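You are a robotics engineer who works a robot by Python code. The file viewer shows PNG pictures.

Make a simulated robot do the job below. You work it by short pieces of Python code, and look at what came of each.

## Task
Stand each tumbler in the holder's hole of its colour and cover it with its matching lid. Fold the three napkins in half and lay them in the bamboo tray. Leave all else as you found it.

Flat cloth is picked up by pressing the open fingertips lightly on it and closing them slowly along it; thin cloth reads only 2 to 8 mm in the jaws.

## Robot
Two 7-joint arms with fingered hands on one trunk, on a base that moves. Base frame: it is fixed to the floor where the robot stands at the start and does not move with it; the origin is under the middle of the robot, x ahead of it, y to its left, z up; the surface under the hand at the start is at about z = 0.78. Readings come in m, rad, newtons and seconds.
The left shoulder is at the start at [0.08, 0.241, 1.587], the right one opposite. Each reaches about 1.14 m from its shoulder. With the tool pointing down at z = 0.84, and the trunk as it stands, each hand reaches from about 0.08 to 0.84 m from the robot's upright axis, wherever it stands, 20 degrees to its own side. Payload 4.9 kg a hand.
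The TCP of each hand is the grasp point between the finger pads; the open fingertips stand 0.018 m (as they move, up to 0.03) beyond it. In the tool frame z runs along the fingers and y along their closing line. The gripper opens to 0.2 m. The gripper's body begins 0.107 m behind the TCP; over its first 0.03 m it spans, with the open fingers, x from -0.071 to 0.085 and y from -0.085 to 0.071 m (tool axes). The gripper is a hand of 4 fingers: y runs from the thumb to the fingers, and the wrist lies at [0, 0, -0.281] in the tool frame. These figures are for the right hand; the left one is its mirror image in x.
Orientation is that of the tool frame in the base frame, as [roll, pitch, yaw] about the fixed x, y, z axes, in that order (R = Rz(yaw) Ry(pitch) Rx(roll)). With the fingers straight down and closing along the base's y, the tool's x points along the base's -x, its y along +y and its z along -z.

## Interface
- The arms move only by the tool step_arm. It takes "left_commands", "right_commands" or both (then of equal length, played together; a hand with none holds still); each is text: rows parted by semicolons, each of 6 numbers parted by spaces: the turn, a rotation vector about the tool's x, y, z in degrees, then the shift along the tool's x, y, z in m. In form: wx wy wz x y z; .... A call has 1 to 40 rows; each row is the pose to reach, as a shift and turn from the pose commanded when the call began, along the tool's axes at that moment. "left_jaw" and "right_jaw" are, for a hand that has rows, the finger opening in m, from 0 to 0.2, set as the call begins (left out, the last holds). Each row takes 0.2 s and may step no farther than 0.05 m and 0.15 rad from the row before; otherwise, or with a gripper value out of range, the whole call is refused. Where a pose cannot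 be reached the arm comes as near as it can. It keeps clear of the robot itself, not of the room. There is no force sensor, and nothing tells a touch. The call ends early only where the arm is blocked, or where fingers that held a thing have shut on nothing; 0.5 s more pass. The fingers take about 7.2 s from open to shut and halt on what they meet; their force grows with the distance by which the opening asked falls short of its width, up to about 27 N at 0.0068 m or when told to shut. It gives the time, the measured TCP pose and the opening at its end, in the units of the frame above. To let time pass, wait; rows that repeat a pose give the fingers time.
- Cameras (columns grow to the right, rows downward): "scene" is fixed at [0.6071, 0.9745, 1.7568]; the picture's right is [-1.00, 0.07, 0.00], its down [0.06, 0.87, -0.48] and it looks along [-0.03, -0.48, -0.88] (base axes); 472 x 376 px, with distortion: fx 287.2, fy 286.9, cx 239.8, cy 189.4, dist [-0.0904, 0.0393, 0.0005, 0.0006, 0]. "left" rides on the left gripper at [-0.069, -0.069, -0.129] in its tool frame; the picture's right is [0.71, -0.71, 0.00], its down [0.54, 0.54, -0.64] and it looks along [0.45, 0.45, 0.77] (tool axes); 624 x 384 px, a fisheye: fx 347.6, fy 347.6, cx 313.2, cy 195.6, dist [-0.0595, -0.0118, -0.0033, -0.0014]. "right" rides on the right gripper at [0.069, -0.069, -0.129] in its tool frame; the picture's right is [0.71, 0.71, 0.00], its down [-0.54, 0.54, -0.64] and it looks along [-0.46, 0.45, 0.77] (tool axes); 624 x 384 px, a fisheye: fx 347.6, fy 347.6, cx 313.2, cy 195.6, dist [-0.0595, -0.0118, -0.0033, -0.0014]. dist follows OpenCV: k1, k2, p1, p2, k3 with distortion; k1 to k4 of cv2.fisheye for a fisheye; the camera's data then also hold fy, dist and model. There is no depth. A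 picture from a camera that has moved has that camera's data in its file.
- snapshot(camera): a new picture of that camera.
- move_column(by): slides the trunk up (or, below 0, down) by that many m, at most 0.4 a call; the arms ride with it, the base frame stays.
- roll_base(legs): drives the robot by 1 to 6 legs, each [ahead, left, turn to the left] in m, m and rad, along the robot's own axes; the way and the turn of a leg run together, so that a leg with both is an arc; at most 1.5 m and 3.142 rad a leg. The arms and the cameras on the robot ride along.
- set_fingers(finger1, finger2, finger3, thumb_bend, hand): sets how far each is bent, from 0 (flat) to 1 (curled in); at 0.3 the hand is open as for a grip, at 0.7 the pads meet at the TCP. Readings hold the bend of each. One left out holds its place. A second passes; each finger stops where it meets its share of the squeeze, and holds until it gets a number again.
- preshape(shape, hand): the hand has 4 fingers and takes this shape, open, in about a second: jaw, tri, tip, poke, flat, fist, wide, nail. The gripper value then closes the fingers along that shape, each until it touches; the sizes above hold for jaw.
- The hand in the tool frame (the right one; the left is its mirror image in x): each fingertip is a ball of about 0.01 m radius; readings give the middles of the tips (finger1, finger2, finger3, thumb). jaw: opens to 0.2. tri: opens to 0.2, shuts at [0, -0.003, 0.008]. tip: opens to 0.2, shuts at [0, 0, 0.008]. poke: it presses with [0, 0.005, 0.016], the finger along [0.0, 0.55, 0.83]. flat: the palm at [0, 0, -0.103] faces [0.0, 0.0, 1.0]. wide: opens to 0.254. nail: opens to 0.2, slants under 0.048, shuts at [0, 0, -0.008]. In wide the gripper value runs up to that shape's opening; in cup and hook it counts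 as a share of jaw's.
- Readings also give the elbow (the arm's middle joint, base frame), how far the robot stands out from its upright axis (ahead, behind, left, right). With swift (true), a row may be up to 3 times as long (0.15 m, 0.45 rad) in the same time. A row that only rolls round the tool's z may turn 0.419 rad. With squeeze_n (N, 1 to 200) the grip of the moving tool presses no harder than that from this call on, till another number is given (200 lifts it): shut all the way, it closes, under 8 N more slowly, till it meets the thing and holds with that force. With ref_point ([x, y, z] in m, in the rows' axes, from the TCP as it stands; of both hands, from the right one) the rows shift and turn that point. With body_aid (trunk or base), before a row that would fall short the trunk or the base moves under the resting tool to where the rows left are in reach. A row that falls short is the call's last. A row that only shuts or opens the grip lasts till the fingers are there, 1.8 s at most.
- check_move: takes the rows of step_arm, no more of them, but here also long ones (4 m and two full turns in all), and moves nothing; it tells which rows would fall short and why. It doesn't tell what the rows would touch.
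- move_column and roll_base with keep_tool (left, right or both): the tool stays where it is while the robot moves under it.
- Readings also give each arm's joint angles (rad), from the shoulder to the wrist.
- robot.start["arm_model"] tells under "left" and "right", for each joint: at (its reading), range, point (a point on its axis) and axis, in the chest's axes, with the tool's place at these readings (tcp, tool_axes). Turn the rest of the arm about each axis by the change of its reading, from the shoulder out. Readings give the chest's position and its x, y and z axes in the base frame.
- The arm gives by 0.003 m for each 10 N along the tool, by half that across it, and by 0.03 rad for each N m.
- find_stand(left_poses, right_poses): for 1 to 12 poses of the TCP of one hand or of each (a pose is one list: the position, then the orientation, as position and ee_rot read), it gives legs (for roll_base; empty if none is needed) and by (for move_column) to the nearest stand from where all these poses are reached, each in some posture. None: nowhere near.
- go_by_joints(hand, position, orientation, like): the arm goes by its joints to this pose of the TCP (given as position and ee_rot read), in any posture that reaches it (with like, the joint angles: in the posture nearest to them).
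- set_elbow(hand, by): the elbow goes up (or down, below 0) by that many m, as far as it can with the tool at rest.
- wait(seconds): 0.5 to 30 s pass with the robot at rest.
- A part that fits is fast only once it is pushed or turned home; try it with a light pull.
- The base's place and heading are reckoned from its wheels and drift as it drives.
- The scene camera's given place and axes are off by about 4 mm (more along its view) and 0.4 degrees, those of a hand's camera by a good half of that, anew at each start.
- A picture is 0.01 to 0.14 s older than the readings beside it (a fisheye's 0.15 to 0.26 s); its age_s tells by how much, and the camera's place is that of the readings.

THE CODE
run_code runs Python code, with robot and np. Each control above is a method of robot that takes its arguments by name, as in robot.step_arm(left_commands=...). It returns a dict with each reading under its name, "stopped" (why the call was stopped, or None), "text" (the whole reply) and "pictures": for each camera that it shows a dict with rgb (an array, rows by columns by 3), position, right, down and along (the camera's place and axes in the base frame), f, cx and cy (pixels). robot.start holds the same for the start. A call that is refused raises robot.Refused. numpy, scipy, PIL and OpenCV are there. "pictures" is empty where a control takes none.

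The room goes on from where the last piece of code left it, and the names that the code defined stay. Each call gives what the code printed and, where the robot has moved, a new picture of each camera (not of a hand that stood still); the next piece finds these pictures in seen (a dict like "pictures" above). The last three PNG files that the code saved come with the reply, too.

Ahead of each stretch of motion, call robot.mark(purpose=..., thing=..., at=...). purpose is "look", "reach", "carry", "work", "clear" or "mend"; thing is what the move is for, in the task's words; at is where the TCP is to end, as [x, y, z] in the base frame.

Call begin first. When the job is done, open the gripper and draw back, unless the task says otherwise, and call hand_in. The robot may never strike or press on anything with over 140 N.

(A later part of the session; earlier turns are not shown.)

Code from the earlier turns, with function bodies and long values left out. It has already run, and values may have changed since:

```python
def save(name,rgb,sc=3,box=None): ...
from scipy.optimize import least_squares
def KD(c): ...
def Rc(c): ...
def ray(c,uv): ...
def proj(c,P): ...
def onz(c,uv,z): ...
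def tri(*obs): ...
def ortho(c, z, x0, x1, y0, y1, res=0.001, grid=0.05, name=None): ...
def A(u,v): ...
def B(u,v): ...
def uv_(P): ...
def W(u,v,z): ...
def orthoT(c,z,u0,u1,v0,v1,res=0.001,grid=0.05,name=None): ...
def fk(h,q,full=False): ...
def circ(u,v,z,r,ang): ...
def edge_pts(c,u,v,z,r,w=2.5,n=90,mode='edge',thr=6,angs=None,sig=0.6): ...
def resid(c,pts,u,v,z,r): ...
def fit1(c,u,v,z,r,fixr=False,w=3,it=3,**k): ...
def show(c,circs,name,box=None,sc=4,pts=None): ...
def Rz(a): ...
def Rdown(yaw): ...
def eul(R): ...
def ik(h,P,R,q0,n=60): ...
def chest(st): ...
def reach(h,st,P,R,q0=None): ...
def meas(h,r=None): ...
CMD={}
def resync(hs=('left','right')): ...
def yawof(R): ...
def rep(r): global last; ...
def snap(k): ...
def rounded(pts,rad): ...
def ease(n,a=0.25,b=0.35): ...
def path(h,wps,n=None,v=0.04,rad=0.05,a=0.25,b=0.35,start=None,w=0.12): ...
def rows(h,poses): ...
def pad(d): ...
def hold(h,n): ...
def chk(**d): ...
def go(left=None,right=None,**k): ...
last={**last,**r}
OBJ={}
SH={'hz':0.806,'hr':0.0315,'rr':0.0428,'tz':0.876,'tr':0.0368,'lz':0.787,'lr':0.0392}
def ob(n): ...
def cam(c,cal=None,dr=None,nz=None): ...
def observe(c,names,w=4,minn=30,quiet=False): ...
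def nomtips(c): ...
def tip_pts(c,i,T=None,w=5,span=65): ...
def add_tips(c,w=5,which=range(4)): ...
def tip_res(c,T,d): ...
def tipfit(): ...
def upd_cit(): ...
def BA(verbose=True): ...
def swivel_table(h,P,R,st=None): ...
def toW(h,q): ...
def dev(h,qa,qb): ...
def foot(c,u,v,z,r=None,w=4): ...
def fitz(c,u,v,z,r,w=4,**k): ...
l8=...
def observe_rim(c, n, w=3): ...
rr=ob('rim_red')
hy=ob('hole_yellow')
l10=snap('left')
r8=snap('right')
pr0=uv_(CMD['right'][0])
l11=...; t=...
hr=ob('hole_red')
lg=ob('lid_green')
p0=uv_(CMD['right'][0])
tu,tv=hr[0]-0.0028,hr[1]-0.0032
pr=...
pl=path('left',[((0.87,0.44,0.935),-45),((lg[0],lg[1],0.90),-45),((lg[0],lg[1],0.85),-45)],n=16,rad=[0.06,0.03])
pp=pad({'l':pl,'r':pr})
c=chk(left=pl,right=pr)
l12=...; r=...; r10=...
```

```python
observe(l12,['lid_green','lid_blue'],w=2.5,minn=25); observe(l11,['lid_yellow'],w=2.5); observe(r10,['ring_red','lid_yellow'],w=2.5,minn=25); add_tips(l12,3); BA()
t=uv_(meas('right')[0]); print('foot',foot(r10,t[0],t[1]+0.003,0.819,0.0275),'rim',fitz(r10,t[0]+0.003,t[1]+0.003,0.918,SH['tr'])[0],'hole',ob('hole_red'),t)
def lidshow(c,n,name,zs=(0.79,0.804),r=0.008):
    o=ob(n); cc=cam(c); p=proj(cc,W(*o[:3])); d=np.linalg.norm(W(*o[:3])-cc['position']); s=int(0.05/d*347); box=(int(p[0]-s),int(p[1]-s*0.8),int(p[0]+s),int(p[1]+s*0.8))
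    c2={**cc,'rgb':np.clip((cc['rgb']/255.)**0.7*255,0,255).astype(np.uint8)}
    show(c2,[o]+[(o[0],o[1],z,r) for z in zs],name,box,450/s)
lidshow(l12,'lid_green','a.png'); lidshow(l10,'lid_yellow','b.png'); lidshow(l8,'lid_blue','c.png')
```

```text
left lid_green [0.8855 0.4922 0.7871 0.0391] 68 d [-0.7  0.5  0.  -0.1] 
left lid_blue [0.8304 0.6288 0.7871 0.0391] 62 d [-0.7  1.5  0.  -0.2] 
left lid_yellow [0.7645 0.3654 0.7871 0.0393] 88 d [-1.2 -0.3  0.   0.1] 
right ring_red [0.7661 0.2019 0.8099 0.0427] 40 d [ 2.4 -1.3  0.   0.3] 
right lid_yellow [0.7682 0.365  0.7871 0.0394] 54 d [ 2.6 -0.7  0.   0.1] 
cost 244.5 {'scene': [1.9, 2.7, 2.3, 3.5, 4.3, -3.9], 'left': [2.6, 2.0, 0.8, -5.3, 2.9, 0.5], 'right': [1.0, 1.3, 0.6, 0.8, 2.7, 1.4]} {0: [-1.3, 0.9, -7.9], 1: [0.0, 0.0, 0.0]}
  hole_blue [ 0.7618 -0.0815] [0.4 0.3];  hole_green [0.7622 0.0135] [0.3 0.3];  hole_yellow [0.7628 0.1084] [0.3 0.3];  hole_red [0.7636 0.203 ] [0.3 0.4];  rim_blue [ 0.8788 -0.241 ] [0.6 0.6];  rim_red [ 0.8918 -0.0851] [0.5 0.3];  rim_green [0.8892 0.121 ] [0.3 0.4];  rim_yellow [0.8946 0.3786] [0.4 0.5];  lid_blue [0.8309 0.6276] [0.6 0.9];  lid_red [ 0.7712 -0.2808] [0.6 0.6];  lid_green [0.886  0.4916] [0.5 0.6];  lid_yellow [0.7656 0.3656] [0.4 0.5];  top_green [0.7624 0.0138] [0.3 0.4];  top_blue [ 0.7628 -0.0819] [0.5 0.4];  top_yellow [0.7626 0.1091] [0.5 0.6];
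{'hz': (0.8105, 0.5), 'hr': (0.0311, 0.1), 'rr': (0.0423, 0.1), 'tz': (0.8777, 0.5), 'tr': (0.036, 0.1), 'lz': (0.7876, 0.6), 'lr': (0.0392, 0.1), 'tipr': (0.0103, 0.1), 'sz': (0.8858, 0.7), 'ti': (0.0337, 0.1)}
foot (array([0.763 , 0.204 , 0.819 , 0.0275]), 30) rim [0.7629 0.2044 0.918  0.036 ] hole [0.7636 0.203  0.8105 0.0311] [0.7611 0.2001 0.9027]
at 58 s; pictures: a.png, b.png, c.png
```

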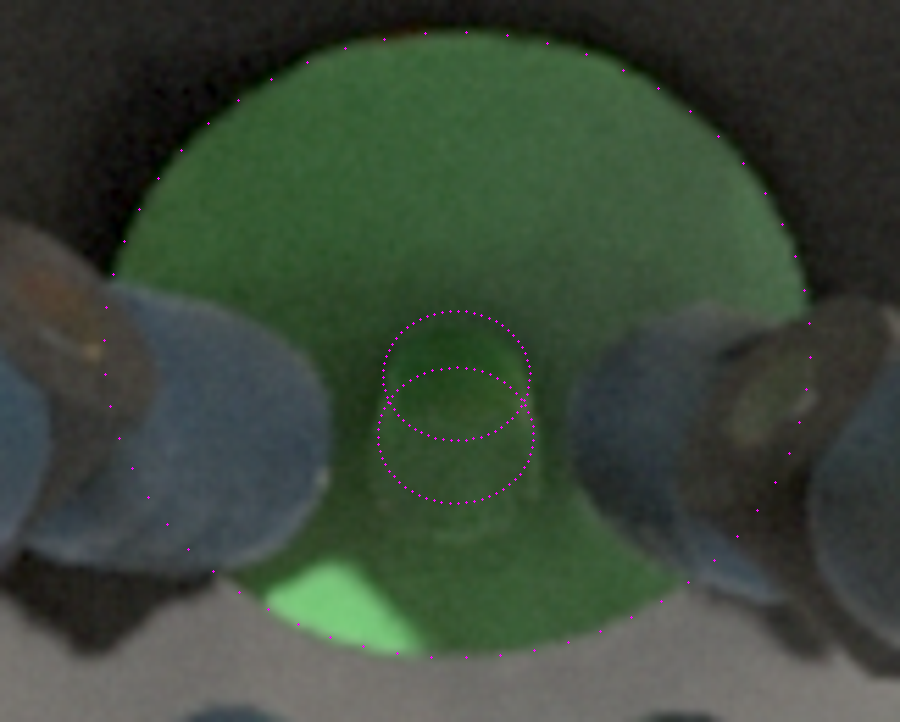

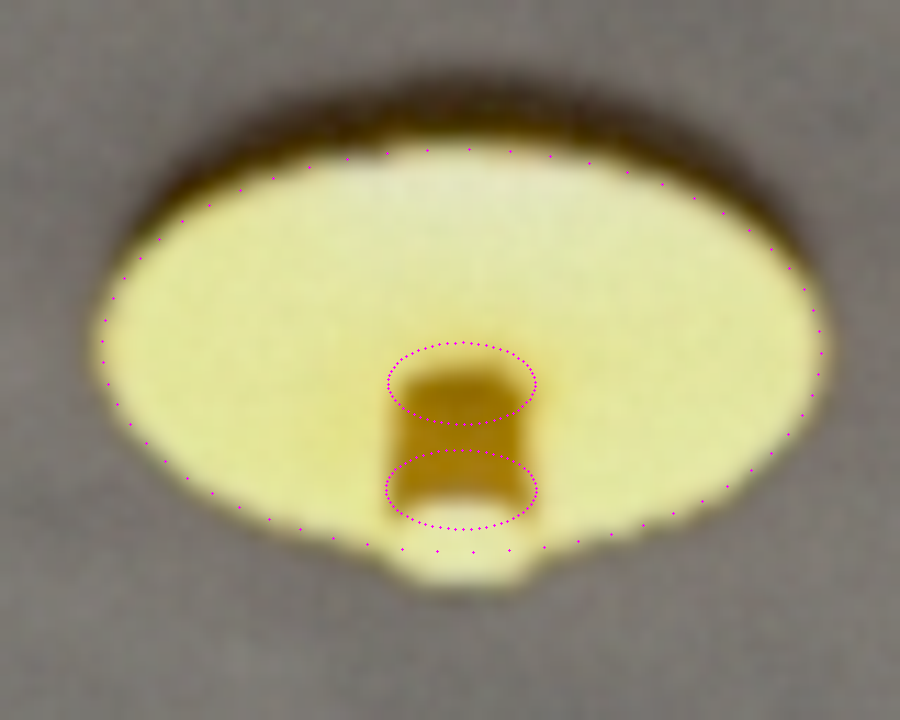

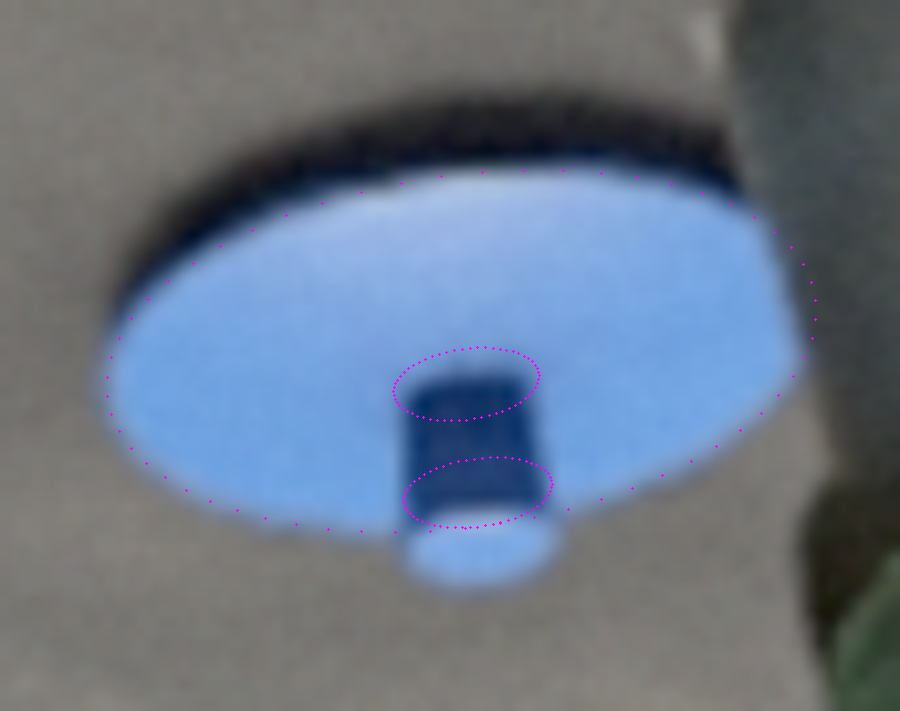

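```python
p0=uv_(CMD['right'][0]); lg=ob('lid_green')
pr=path('right',[((p0[0]+0.0007,p0[1]-0.0012,0.895),-45),((p0[0]+0.0007,p0[1]-0.0012,0.868),-45)],n=7,b=0.6,rad=0.004)
pl=path('left',[((lg[0],lg[1],0.811),-45)],n=7,b=0.6)
r=go(left=pl,right=pr)
if not r['stopped'] and abs(meas('right')[0][2]-0.868)<0.004:
    robot.mark(purpose='clear',thing='red tumbler',at=[float(x) for x in W(p0[0],p0[1],0.935)])
    pr=hold('right',4)+path('right',[((p0[0]+0.002,p0[1]+0.002,0.935),-45)],n=4,b=0.2)
    r=go(left=hold('left',8),right=pr,right_jaw=0.1,left_jaw=0.0,squeeze_n=8)
    l13=snap('left'); r11=snap('right'); print(last['left_fingertips'])
    OBJ['top_red']=[0.7636,0.203,'sz','tr']; observe_rim(r11,'top_red'); save('a.png',l13['rgb'],4,(160,0,460,280))
```

```text
t 59.8 stopped: None | base [0.0769, 0.0757, 0.286] chest z 1.4813
  left [0.886  0.4917 0.8116] err [-0.   0.1  0.6] yaw -45.0 z-ax [-0.001 -0.001 -1.   ] open 0.0365 elbow [0.48 0.45 1.19] q [0.59, 0.805, -0.815, 0.778, 0.559, -1.421, 0.747]
  right [0.7618 0.1993 0.8692] err [0.3 0.4 1.2] yaw -44.8 z-ax [-0.001  0.002 -1.   ] open 0.059 elbow [ 0.48 -0.11  1.16] q [-0.161, 0.724, -0.852, 1.112, 0.524, -1.627, 0.106]
t 63.1 stopped: None | base [0.0769, 0.0757, 0.286] chest z 1.4812
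  left [0.8867 0.4913 0.8137] err [ 0.7 -0.3  2.7] yaw -45.0 z-ax [-0. -0. -1.] open 0.0106 elbow [0.48 0.45 1.19] q [0.588, 0.806, -0.813, 0.78, 0.559, -1.422, 0.747]
  right [0.7625 0.2016 0.9355] err [-0.3 -0.5  0.5] yaw -44.8 z-ax [-0.001  0.002 -1.   ] open 0.1009 elbow [ 0.49 -0.12  1.18] q [-0.148, 0.756, -0.826, 1.227, 0.538, -1.761, 0.136]
[[-0.0138, 0.0004, 0.0079], [0.0001, 0.0155, 0.008], [0.0163, 0.0001, 0.0087], [0.0001, -0.015, 0.0078]]
right top_red [0.7641 0.2022] [(46, -0.17), (22, -0.13)]
at 63 s; pictures: scene, right, left, a.png
```

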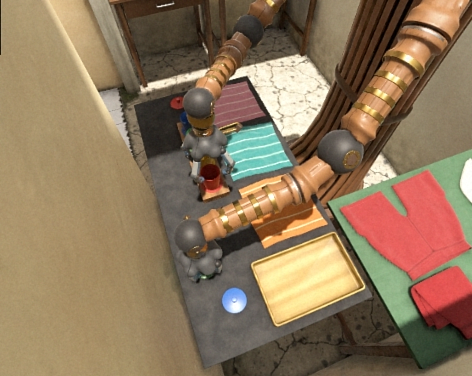

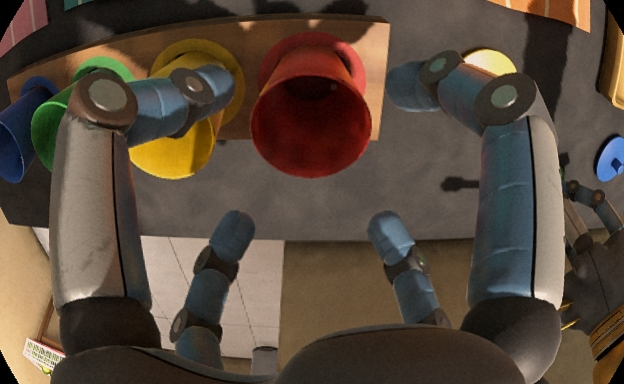

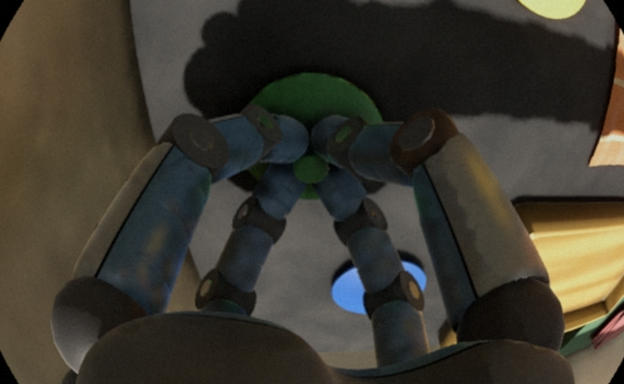

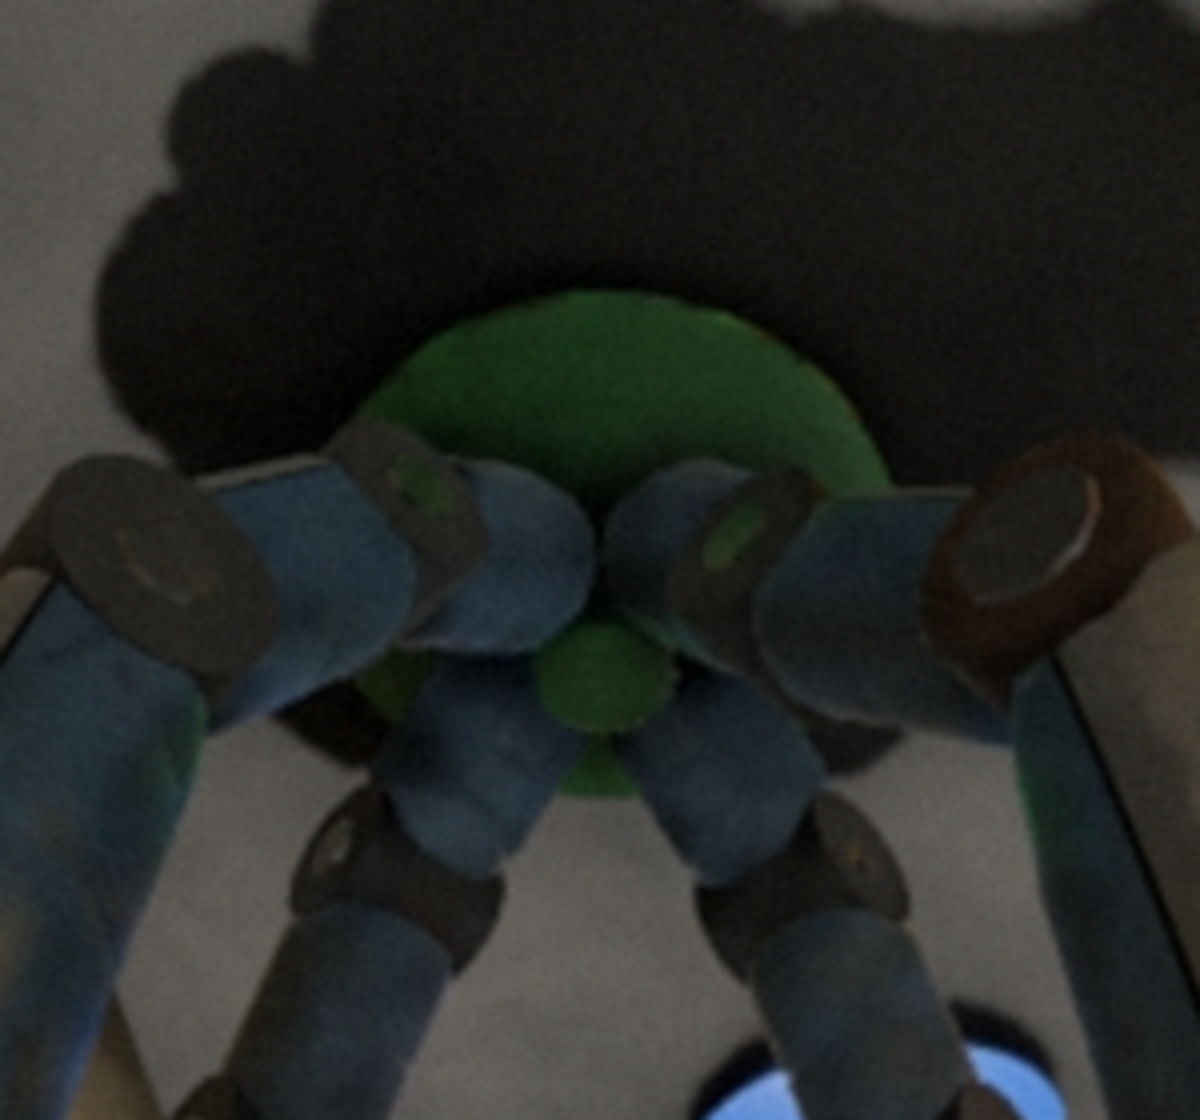

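```python
BA(False)
tg=ob('top_green'); lr=ob('lid_red')
robot.mark(purpose='carry',thing='green lid',at=[float(x) for x in W(tg[0],tg[1],0.914)])
p0=uv_(CMD['left'][0])
pl=path('left',[((p0[0],p0[1],0.87),-45),((0.80,0.30,0.965),-45),((tg[0],tg[1],0.965),-45),((tg[0],tg[1],0.933),-45)],n=23,rad=[0.04,0.08,0.03])
pr=path('right',[((lr[0],lr[1],0.94),-45),((lr[0],lr[1],0.85),-45)],n=19,rad=0.06)
pp=pad({'l':pl,'r':pr}); print('min hand distance',min(np.linalg.norm((a[0]-b[0])[:2]) for a,b in zip(pp['l'],pp['r'])),len(pl),len(pr))
c=chk(left=pl,right=pr)
if 'every row is in reach' in c['text']:
    r=go(left=pl,right=pr,right_jaw=0.036,squeeze_n=8); l14=snap('left'); r12=snap('right'); save('a.png',r12['rgb'],4,(160,0,460,280)); save('b.png',l14['rgb'],4,(160,0,460,280))
```

```text
min hand distance 0.29483409710176073 23 20
check: every row is in reach
left fingertips at the last pose, as now bent (base frame): [[0.738, 0.226, 0.925], [0.733, 0.246, 0.925], [0.712, 0.24, 0.925], [0.719, 0.219, 0.925]]
right fingertips at the last pose, as now bent (base frame): [[0.767, -0.019, 0.842], [0.848, 0.006, 0.842], [0.871, -0.075, 0.842], [0.791, -0.1, 0.842]]
t 68.7 stopped: None | base [0.0769, 0.0757, 0.286] chest z 1.4806
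  left [0.7622 0.0137 0.9327] err [-0.2 -0.2 -0.3] yaw -45.0 z-ax [-0.002  0.001 -1.   ] open 0.0108 elbow [0.46 0.3  1.14] q [0.148, 0.637, -0.911, 1.466, 0.51, -1.852, 1.602]
  right [ 0.7711 -0.2804  0.85  ] err [-0.1  0.4  0. ] yaw -44.8 z-ax [-0.002  0.002 -1.   ] open 0.0357 elbow [ 0.36 -0.33  1.1 ] q [0.782, 0.478, -0.934, 1.473, 0.387, -1.756, -0.627]
at 69 s; pictures: scene, right, left, a.png, b.png
```

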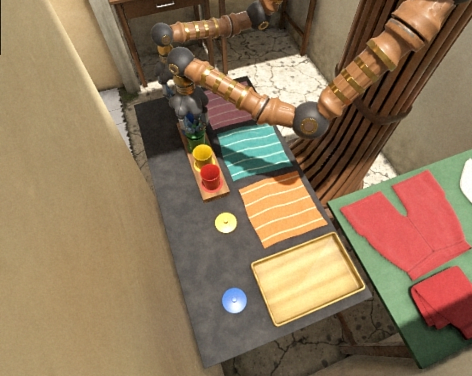

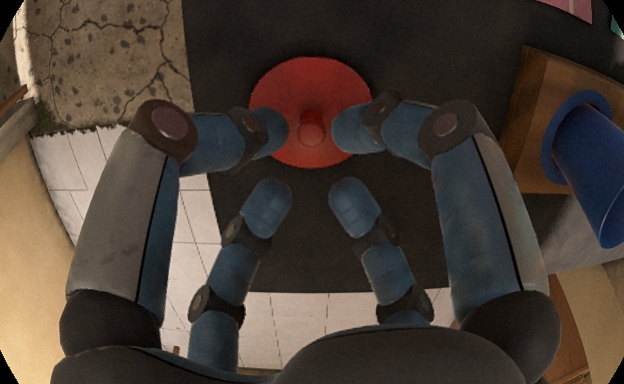

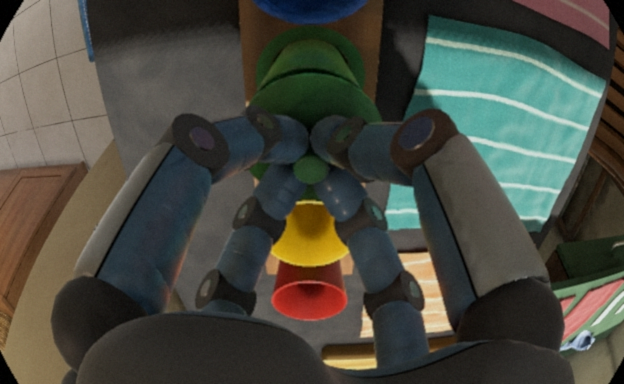

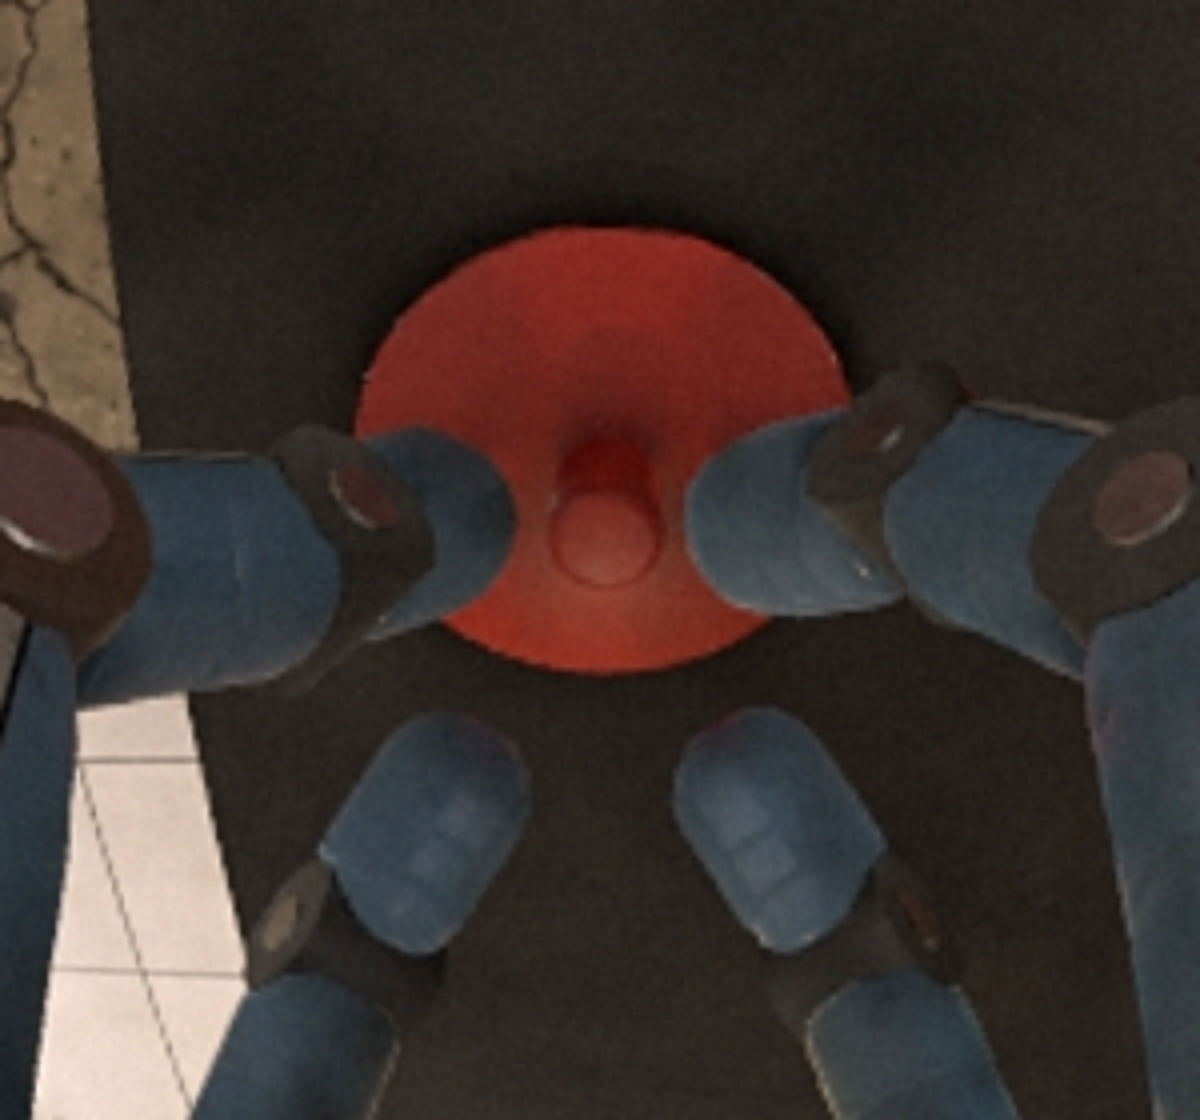

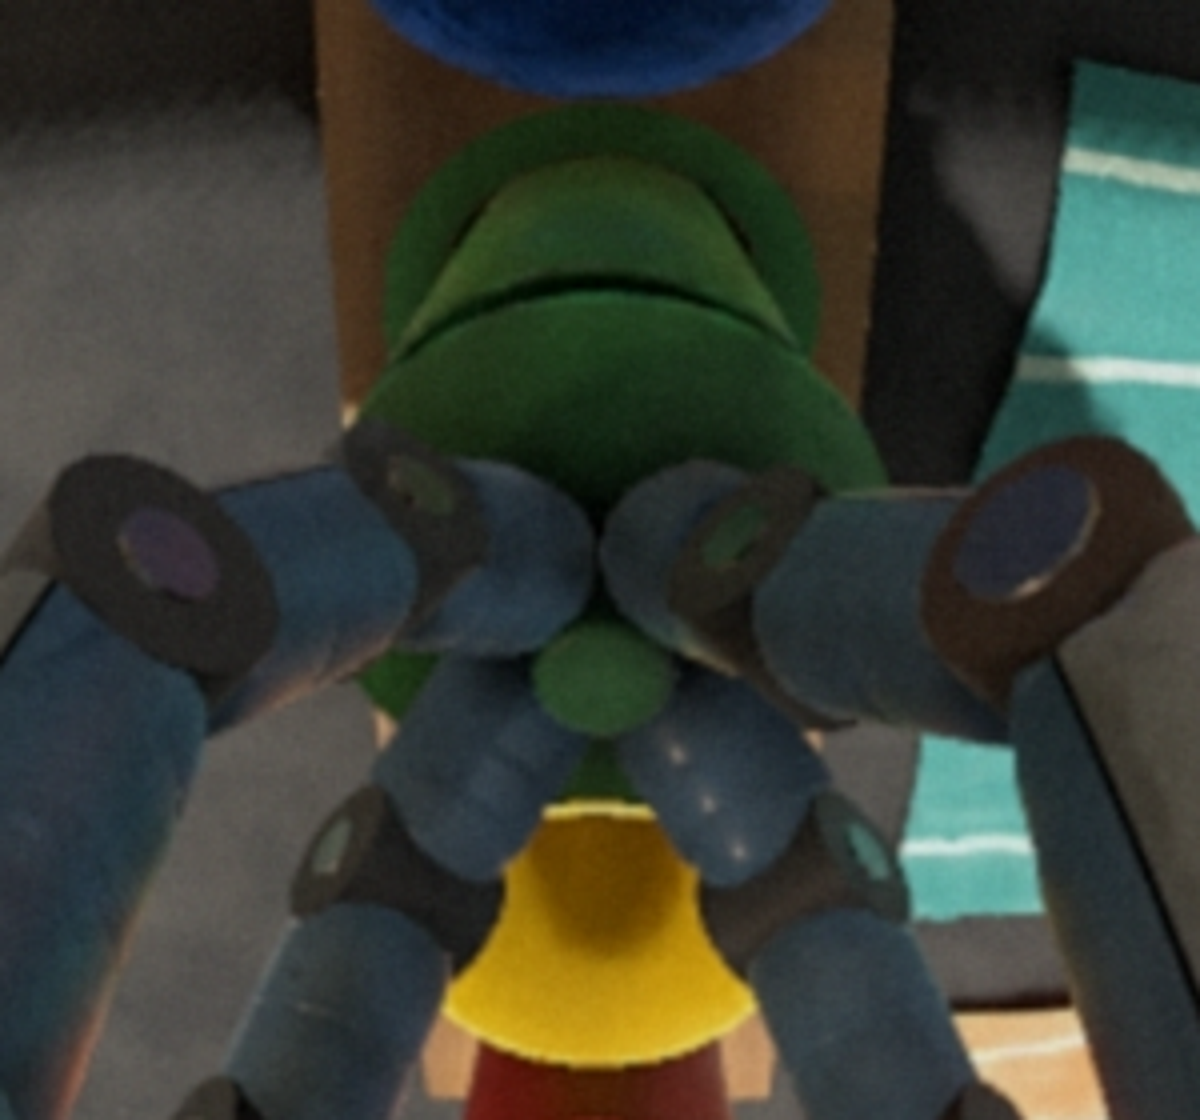

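```python
observe(r12,['lid_red','ring_blue'],w=2.5,minn=25); add_tips(r12,3); observe(l14,['ring_green'],w=2,minn=20); observe_rim(l14,'top_red'); BA()
def lid_in_hand(c,z,g=None):
    cc=cam(c); t=uv_(c['tcp'][0]); g=t[:2] if g is None else g; d=uv_(cc['position'])[:2]-t[:2]; a0=np.arctan2(d[1],d[0]); u,v=g
    for it in range(3):
        pts=edge_pts(cc,u,v,z,SH['lr'],w=max(1.5,3-it),angs=a0+np.r_[np.linspace(-1.0,1.0,40)],thr=3)
        u,v=least_squares(lambda x:resid(cc,pts,x[0],x[1],z,SH['lr'])*1000,[u,v],loss='cauchy',f_scale=0.3,x_scale=0.001).x
    return np.array([u,v,z,SH['lr']]),pts
x,pts=lid_in_hand(l13,SH['lz']); print('on table',x,uv_(l13['tcp'][0]),(x[:2]-uv_(l13['tcp'][0])[:2])*1000)
x,pts=lid_in_hand(l14,SH['lz']+0.9327-0.8137); print('now',x,uv_(l14['tcp'][0]),'top',ob('top_green'))
show({**cam(l14),'rgb':np.clip((l14['rgb']/255.)**0.6*255,0,255).astype(np.uint8)},[x,ob('top_green'),ob('in_top_green')],'a.png',(230,20,390,220),7)
print((ob('lid_red')[:2]-uv_(meas('right')[0])[:2])*1000)
```

```text
right lid_red [ 0.7711 -0.2794  0.7876  0.0392] 64 d [-0.1  1.5  0.  -0. ] 
right ring_blue [ 0.762  -0.0807  0.8104  0.0423] 61 d [ 0.2  0.8  0.  -0. ] 
left ring_green [0.762  0.0144 0.8104 0.0422] 52 d [-0.2  0.8  0.  -0.2] 
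left top_red [0.7633 0.2031] [(46, -0.13), (10, -0.51)]
cost 261.0 {'scene': [1.7, 2.0, 3.1, 3.4, 4.5, -3.6], 'left': [2.6, 2.0, 0.5, -5.7, 2.5, 0.7], 'right': [0.8, 1.6, 0.5, 0.9, 3.0, 1.8]} {0: [-0.9, 1.0, -7.9], 1: [0.0, 0.0, 0.0]}
  hole_blue [ 0.7619 -0.0814] [0.3 0.3];  hole_green [0.7623 0.0136] [0.3 0.3];  hole_yellow [0.7629 0.1084] [0.3 0.3];  hole_red [0.7637 0.2029] [0.3 0.3];  rim_blue [ 0.8787 -0.241 ] [0.6 0.6];  rim_red [ 0.8916 -0.0851] [0.5 0.3];  rim_green [0.8892 0.1208] [0.3 0.3];  rim_yellow [0.8947 0.3782] [0.4 0.5];  lid_blue [0.8312 0.627 ] [0.6 0.9];  lid_red [ 0.7711 -0.2802] [0.5 0.5];  lid_green [0.8861 0.4912] [0.5 0.6];  lid_yellow [0.7658 0.3653] [0.4 0.5];  top_green [0.7624 0.0137] [0.3 0.4];  top_blue [ 0.7628 -0.0819] [0.4 0.4];  top_yellow [0.7627 0.1089] [0.5 0.5];  top_red [0.7639 0.2022] [0.4 0.5];
{'hz': (0.811, 0.5), 'hr': (0.0311, 0.1), 'rr': (0.0423, 0.1), 'tz': (0.8782, 0.5), 'tr': (0.036, 0.1), 'lz': (0.7883, 0.5), 'lr': (0.0391, 0.1), 'tipr': (0.0102, 0.1), 'sz': (0.8863, 0.5), 'ti': (0.0337, 0.1)}
on table [0.8857 0.4923 0.7883 0.0391] [0.8867 0.4915 0.8136] [-0.9486  0.8244]
now [0.7614 0.0138 0.9073 0.0391] [0.7621 0.0137 0.9327] top [0.7624 0.0137 0.8863 0.036 ]
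[-0.0511  0.2719]
at 69 s; pictures: a.png
```

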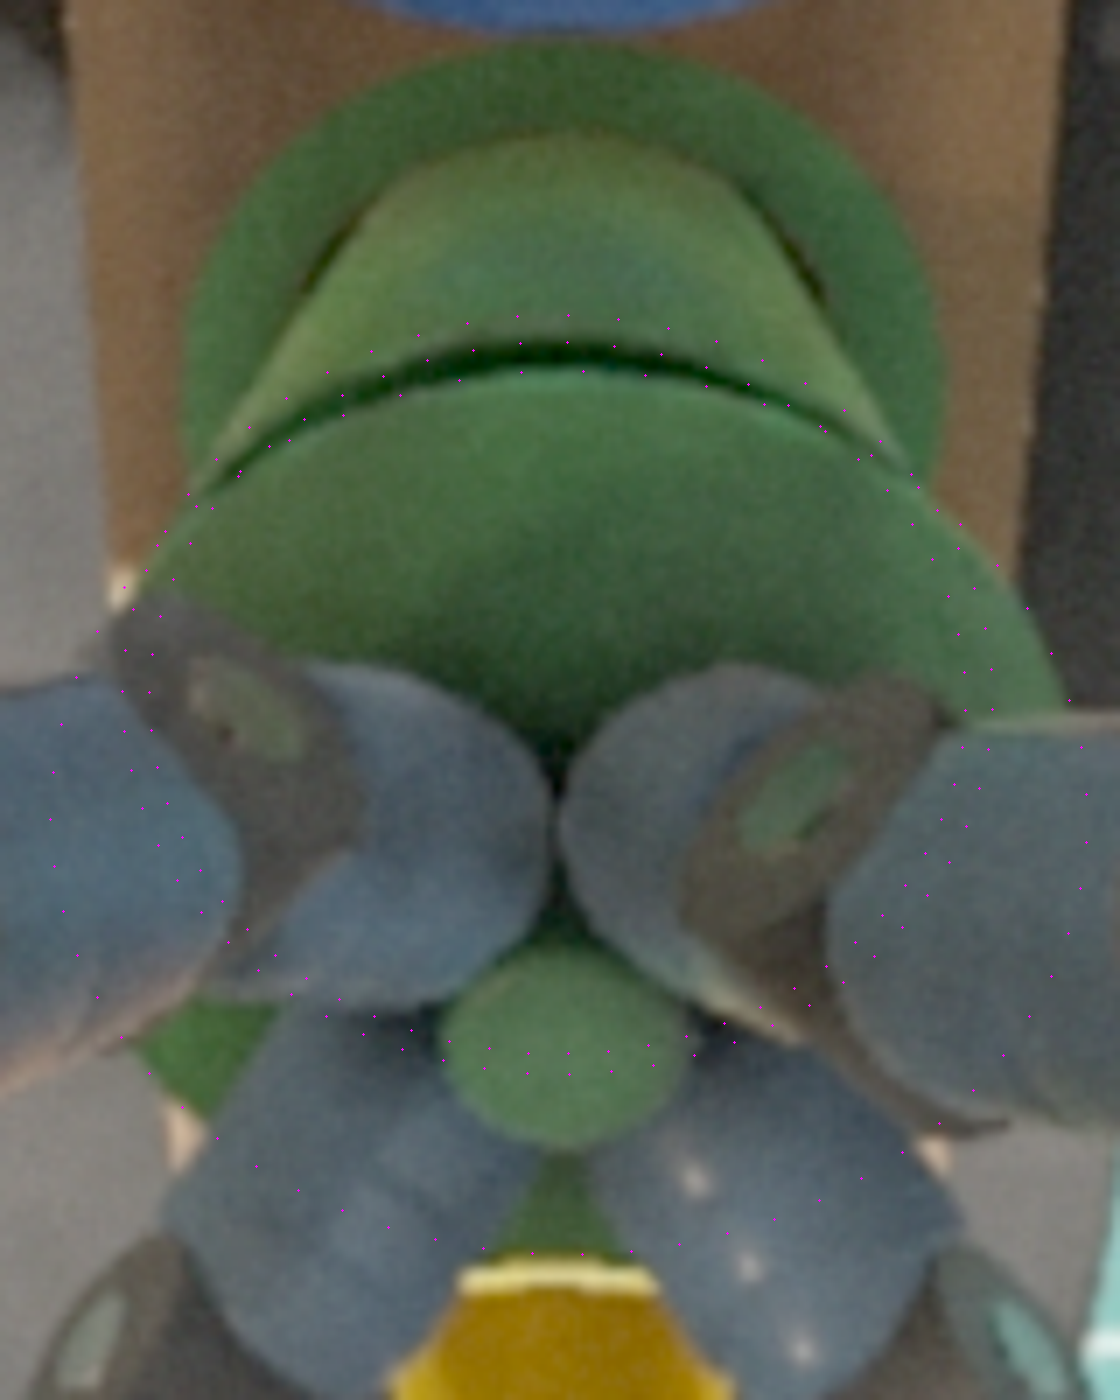

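```python
p0=uv_(CMD['left'][0]); lr=ob('lid_red')
pl=path('left',[((p0[0]+0.0009,p0[1]-0.0002,0.927),-45),((p0[0]+0.0009,p0[1]-0.0002,0.912),-45)],n=7,b=0.5,rad=0.002)
pr=path('right',[((lr[0],lr[1],0.813),-45)],n=7,b=0.6)
r=go(left=pl,right=pr); l15=snap('left'); save('a.png',l15['rgb'],4,(160,0,460,280))
x,pts=lid_in_hand(l15,SH['lz']+meas('left')[0][2]-0.8137); print(x,ob('top_green'))
```

```text
t 70.6 stopped: None | base [0.0769, 0.0757, 0.286] chest z 1.4807
  left [0.7632 0.0135 0.914 ] err [-0.1 -0.2  2. ] yaw -45.0 z-ax [-0. -0. -1.] open 0.0107 elbow [0.46 0.3  1.13] q [0.147, 0.623, -0.915, 1.435, 0.494, -1.813, 1.588]
  right [ 0.7711 -0.2804  0.8131] err [ 0.1 -0.3  0.1] yaw -44.8 z-ax [-0.002  0.002 -1.   ] open 0.0357 elbow [ 0.35 -0.32  1.09] q [0.768, 0.464, -0.934, 1.395, 0.372, -1.674, -0.644]
[0.7622 0.0146 0.8886 0.0391] [0.7624 0.0137 0.8863 0.036 ]
at 71 s; pictures: scene, right, left, a.png
```

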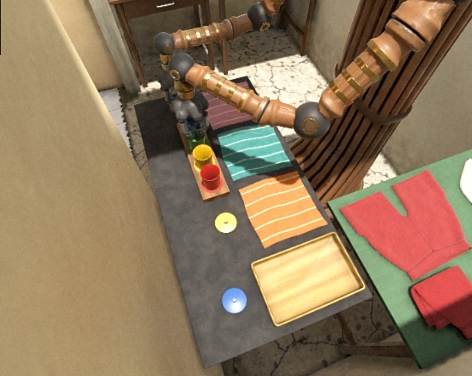

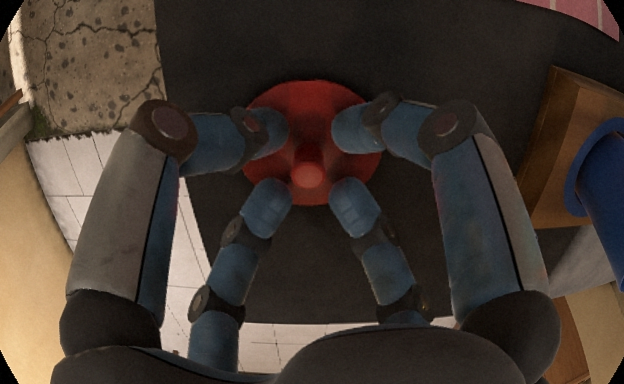

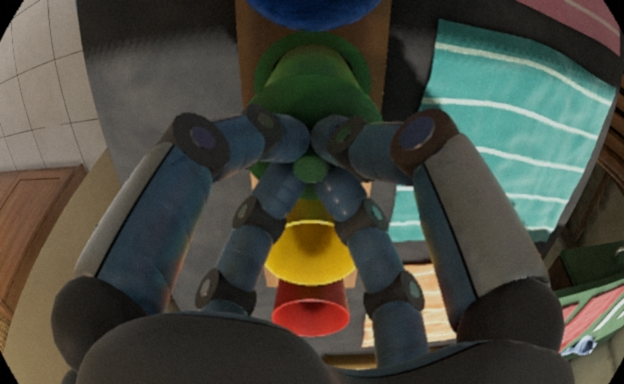

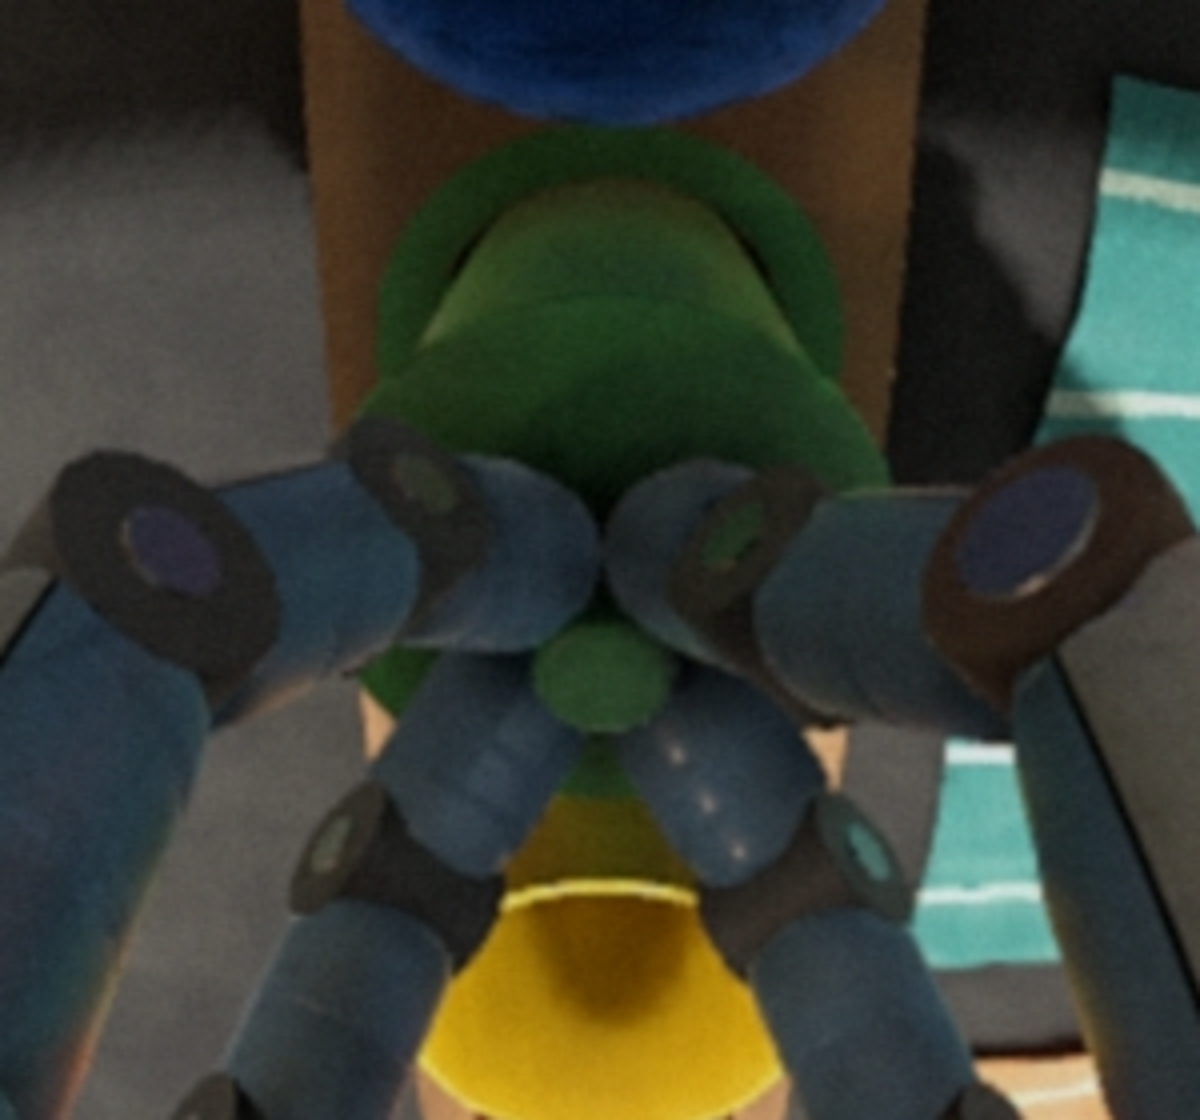

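```python
robot.mark(purpose='clear',thing='green lid',at=[float(x) for x in W(0.7624,0.0137,0.96)])
p0=uv_(CMD['left'][0])
pl=[(W(p0[0],p0[1],0.914),Rdown(-45))]*4; pl=pl+path('left',[((p0[0],p0[1],0.962),-45)],n=4,b=0.2,start=pl[-1])
r=go(left=pl,right=hold('right',8),left_jaw=0.036,right_jaw=0.0,squeeze_n=8)
l16=snap('left'); r13=snap('right'); print(last['right_fingertips'])
SH['cz']=0.8886; OBJ['cov_green']=[0.7624,0.0137,'cz','lr']; observe(l16,['cov_green'],w=2.5,minn=25)
x,pts=lid_in_hand(r13,SH['lz']); print('red lid in hand',x,uv_(r13['tcp'][0]),(x[:2]-uv_(r13['tcp'][0])[:2])*1000)
show({**cam(l16),'rgb':np.clip((l16['rgb']/255.)**0.6*255,0,255).astype(np.uint8)},[ob('cov_green')],'a.png',(210,0,410,220),5)
```

```text
t 72.7 stopped: None | base [0.0769, 0.0757, 0.286] chest z 1.4801
  left [0.7634 0.0139 0.9624] err [0.1 0.3 0.4] yaw -45.0 z-ax [-0.     0.003 -1.   ] open 0.0358 elbow [0.47 0.3  1.14] q [0.147, 0.661, -0.901, 1.506, 0.532, -1.906, 1.62]
  right [ 0.7716 -0.2803  0.8141] err [ 0.5 -0.1  1.1] yaw -44.8 z-ax [-0.001  0.002 -1.   ] open 0.0113 elbow [ 0.35 -0.32  1.09] q [0.77, 0.464, -0.934, 1.398, 0.372, -1.677, -0.644]
[[0.0171, 0.0006, 0.0076], [-0.0006, 0.0147, 0.0077], [-0.0136, 0.0002, 0.0074], [0.0, -0.016, 0.0084]]
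left cov_green [0.763  0.015  0.8886 0.0391] 62 d [ 0.6  1.3  0.  -0. ] 
red lid in hand [ 0.7708 -0.2804  0.7883  0.0391] [ 0.7716 -0.2803  0.8141] [-0.8507 -0.1471]
at 73 s; pictures: scene, right, left, a.png
```

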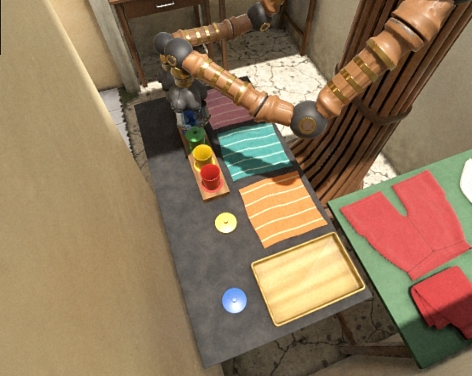

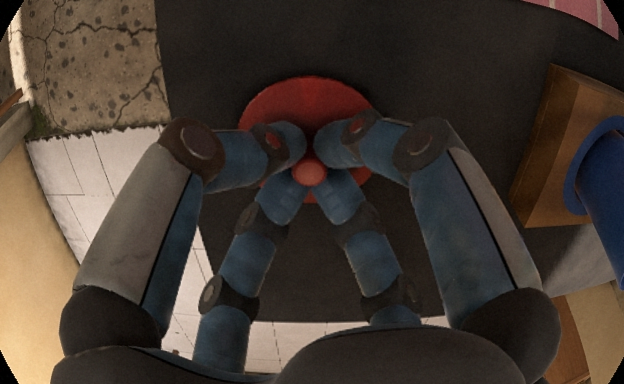

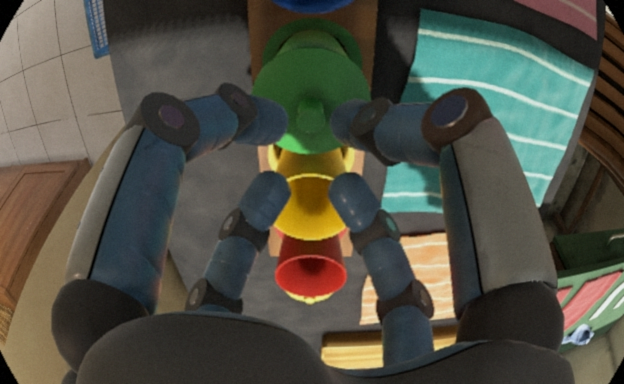

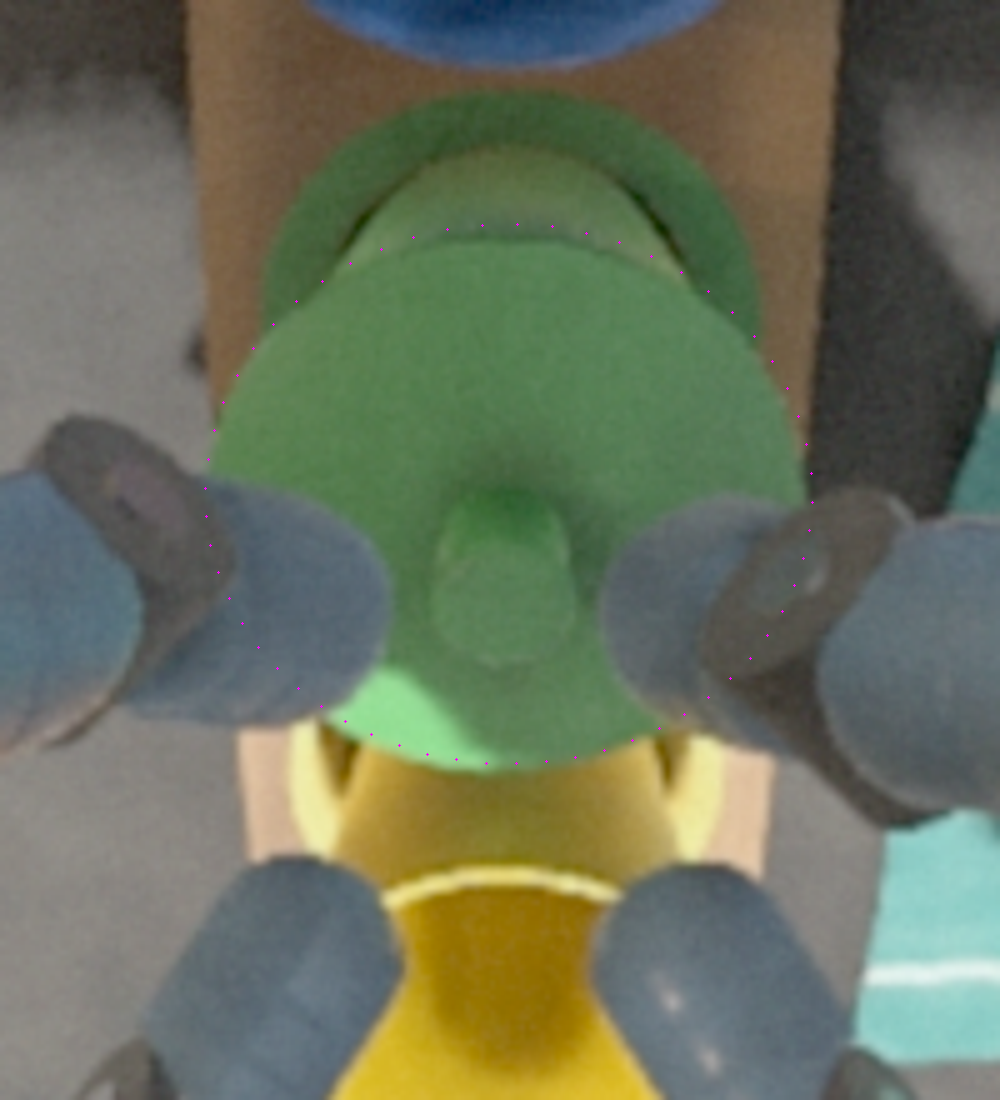

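```python
observe_rim(l16,'top_red'); observe_rim(l15,'top_red'); BA(False)
tr_=ob('top_red'); lb=ob('lid_blue')
robot.mark(purpose='carry',thing='red lid',at=[float(x) for x in W(tr_[0],tr_[1],0.914)])
p0=uv_(CMD['right'][0])
pr=path('right',[((p0[0],p0[1],0.975),-45),((tr_[0]+0.0005,tr_[1],0.975),-45),((tr_[0]+0.0005,tr_[1],0.933),-45)],n=23,rad=[0.08,0.035])
pl=path('left',[((0.79,0.35,0.962),-45),((lb[0],lb[1],0.91),-45),((lb[0],lb[1],0.845),-45)],n=23,rad=[0.1,0.05])
pp=pad({'l':pl,'r':pr}); print('min hand distance',min(np.linalg.norm((a[0]-b[0])[:2]) for a,b in zip(pp['l'],pp['r'])),len(pl),len(pr))
c=chk(left=pl,right=pr)
if 'every row is in reach' in c['text']:
    r=go(left=pl,right=pr); l17=snap('left'); r14=snap('right')
    observe(l17,['lid_blue'],w=2.5,minn=25); observe(r14,['ring_red','lid_yellow'],w=2.5,minn=25); BA(False)
    x,pts=lid_in_hand(r14,SH['lz']+meas('right')[0][2]-0.8141); print('red lid',x,'top',ob('top_red'),'| blue',(ob('lid_blue')[:2]-uv_(meas('left')[0])[:2])*1000)
    show({**cam(r14),'rgb':np.clip((r14['rgb']/255.)**0.6*255,0,255).astype(np.uint8)},[x,ob('top_red'),ob('in_top_red'),ob('cov_green')],'a.png',(0,0,420,240),3.6)
```

```text
left top_red [0.7636 0.2036] [(27, 0.1), (20, 0.07)]
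left top_red [0.7632 0.2037] [(32, 0.06), (21, 0.15)]
min hand distance 0.29722084393291337 24 23
check: every row is in reach
left fingertips at the last pose, as now bent (base frame): [[0.64, 0.826, 0.837], [0.629, 0.863, 0.837], [0.591, 0.852, 0.837], [0.603, 0.814, 0.837]]
right fingertips at the last pose, as now bent (base frame): [[0.659, 0.422, 0.925], [0.68, 0.426, 0.925], [0.686, 0.407, 0.925], [0.666, 0.4, 0.924]]
t 78.6 stopped: None | base [0.0769, 0.0757, 0.286] chest z 1.4811
  left [0.8309 0.6267 0.8453] err [-0.2 -0.1  0.3] yaw -45.0 z-ax [-0.003  0.    -1.   ] open 0.0358 elbow [0.43 0.52 1.19] q [0.829, 0.794, -0.817, 0.902, 0.546, -1.515, 0.574]
  right [0.7639 0.2021 0.9332] err [-0.3 -0.3  0.2] yaw -44.8 z-ax [-0.003  0.    -1.   ] open 0.0111 elbow [ 0.49 -0.12  1.18] q [-0.15, 0.756, -0.826, 1.222, 0.538, -1.756, 0.133]
left lid_blue [0.8308 0.6276 0.7884 0.039 ] 64 d [-0.4  0.8  0.  -0.1] 
right ring_red [0.7636 0.2021 0.8111 0.0421] 54 d [-0.1 -0.8  0.  -0.2] 
right lid_yellow [0.7658 0.3643 0.7884 0.039 ] 90 d [ 0.  -0.9  0.  -0.2] 
red lid [0.763  0.2026 0.9074 0.0391] top [0.7637 0.2024 0.8865 0.036 ] | blue [0.0677 0.556 ]
at 79 s; pictures: scene, right, left, a.png
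```

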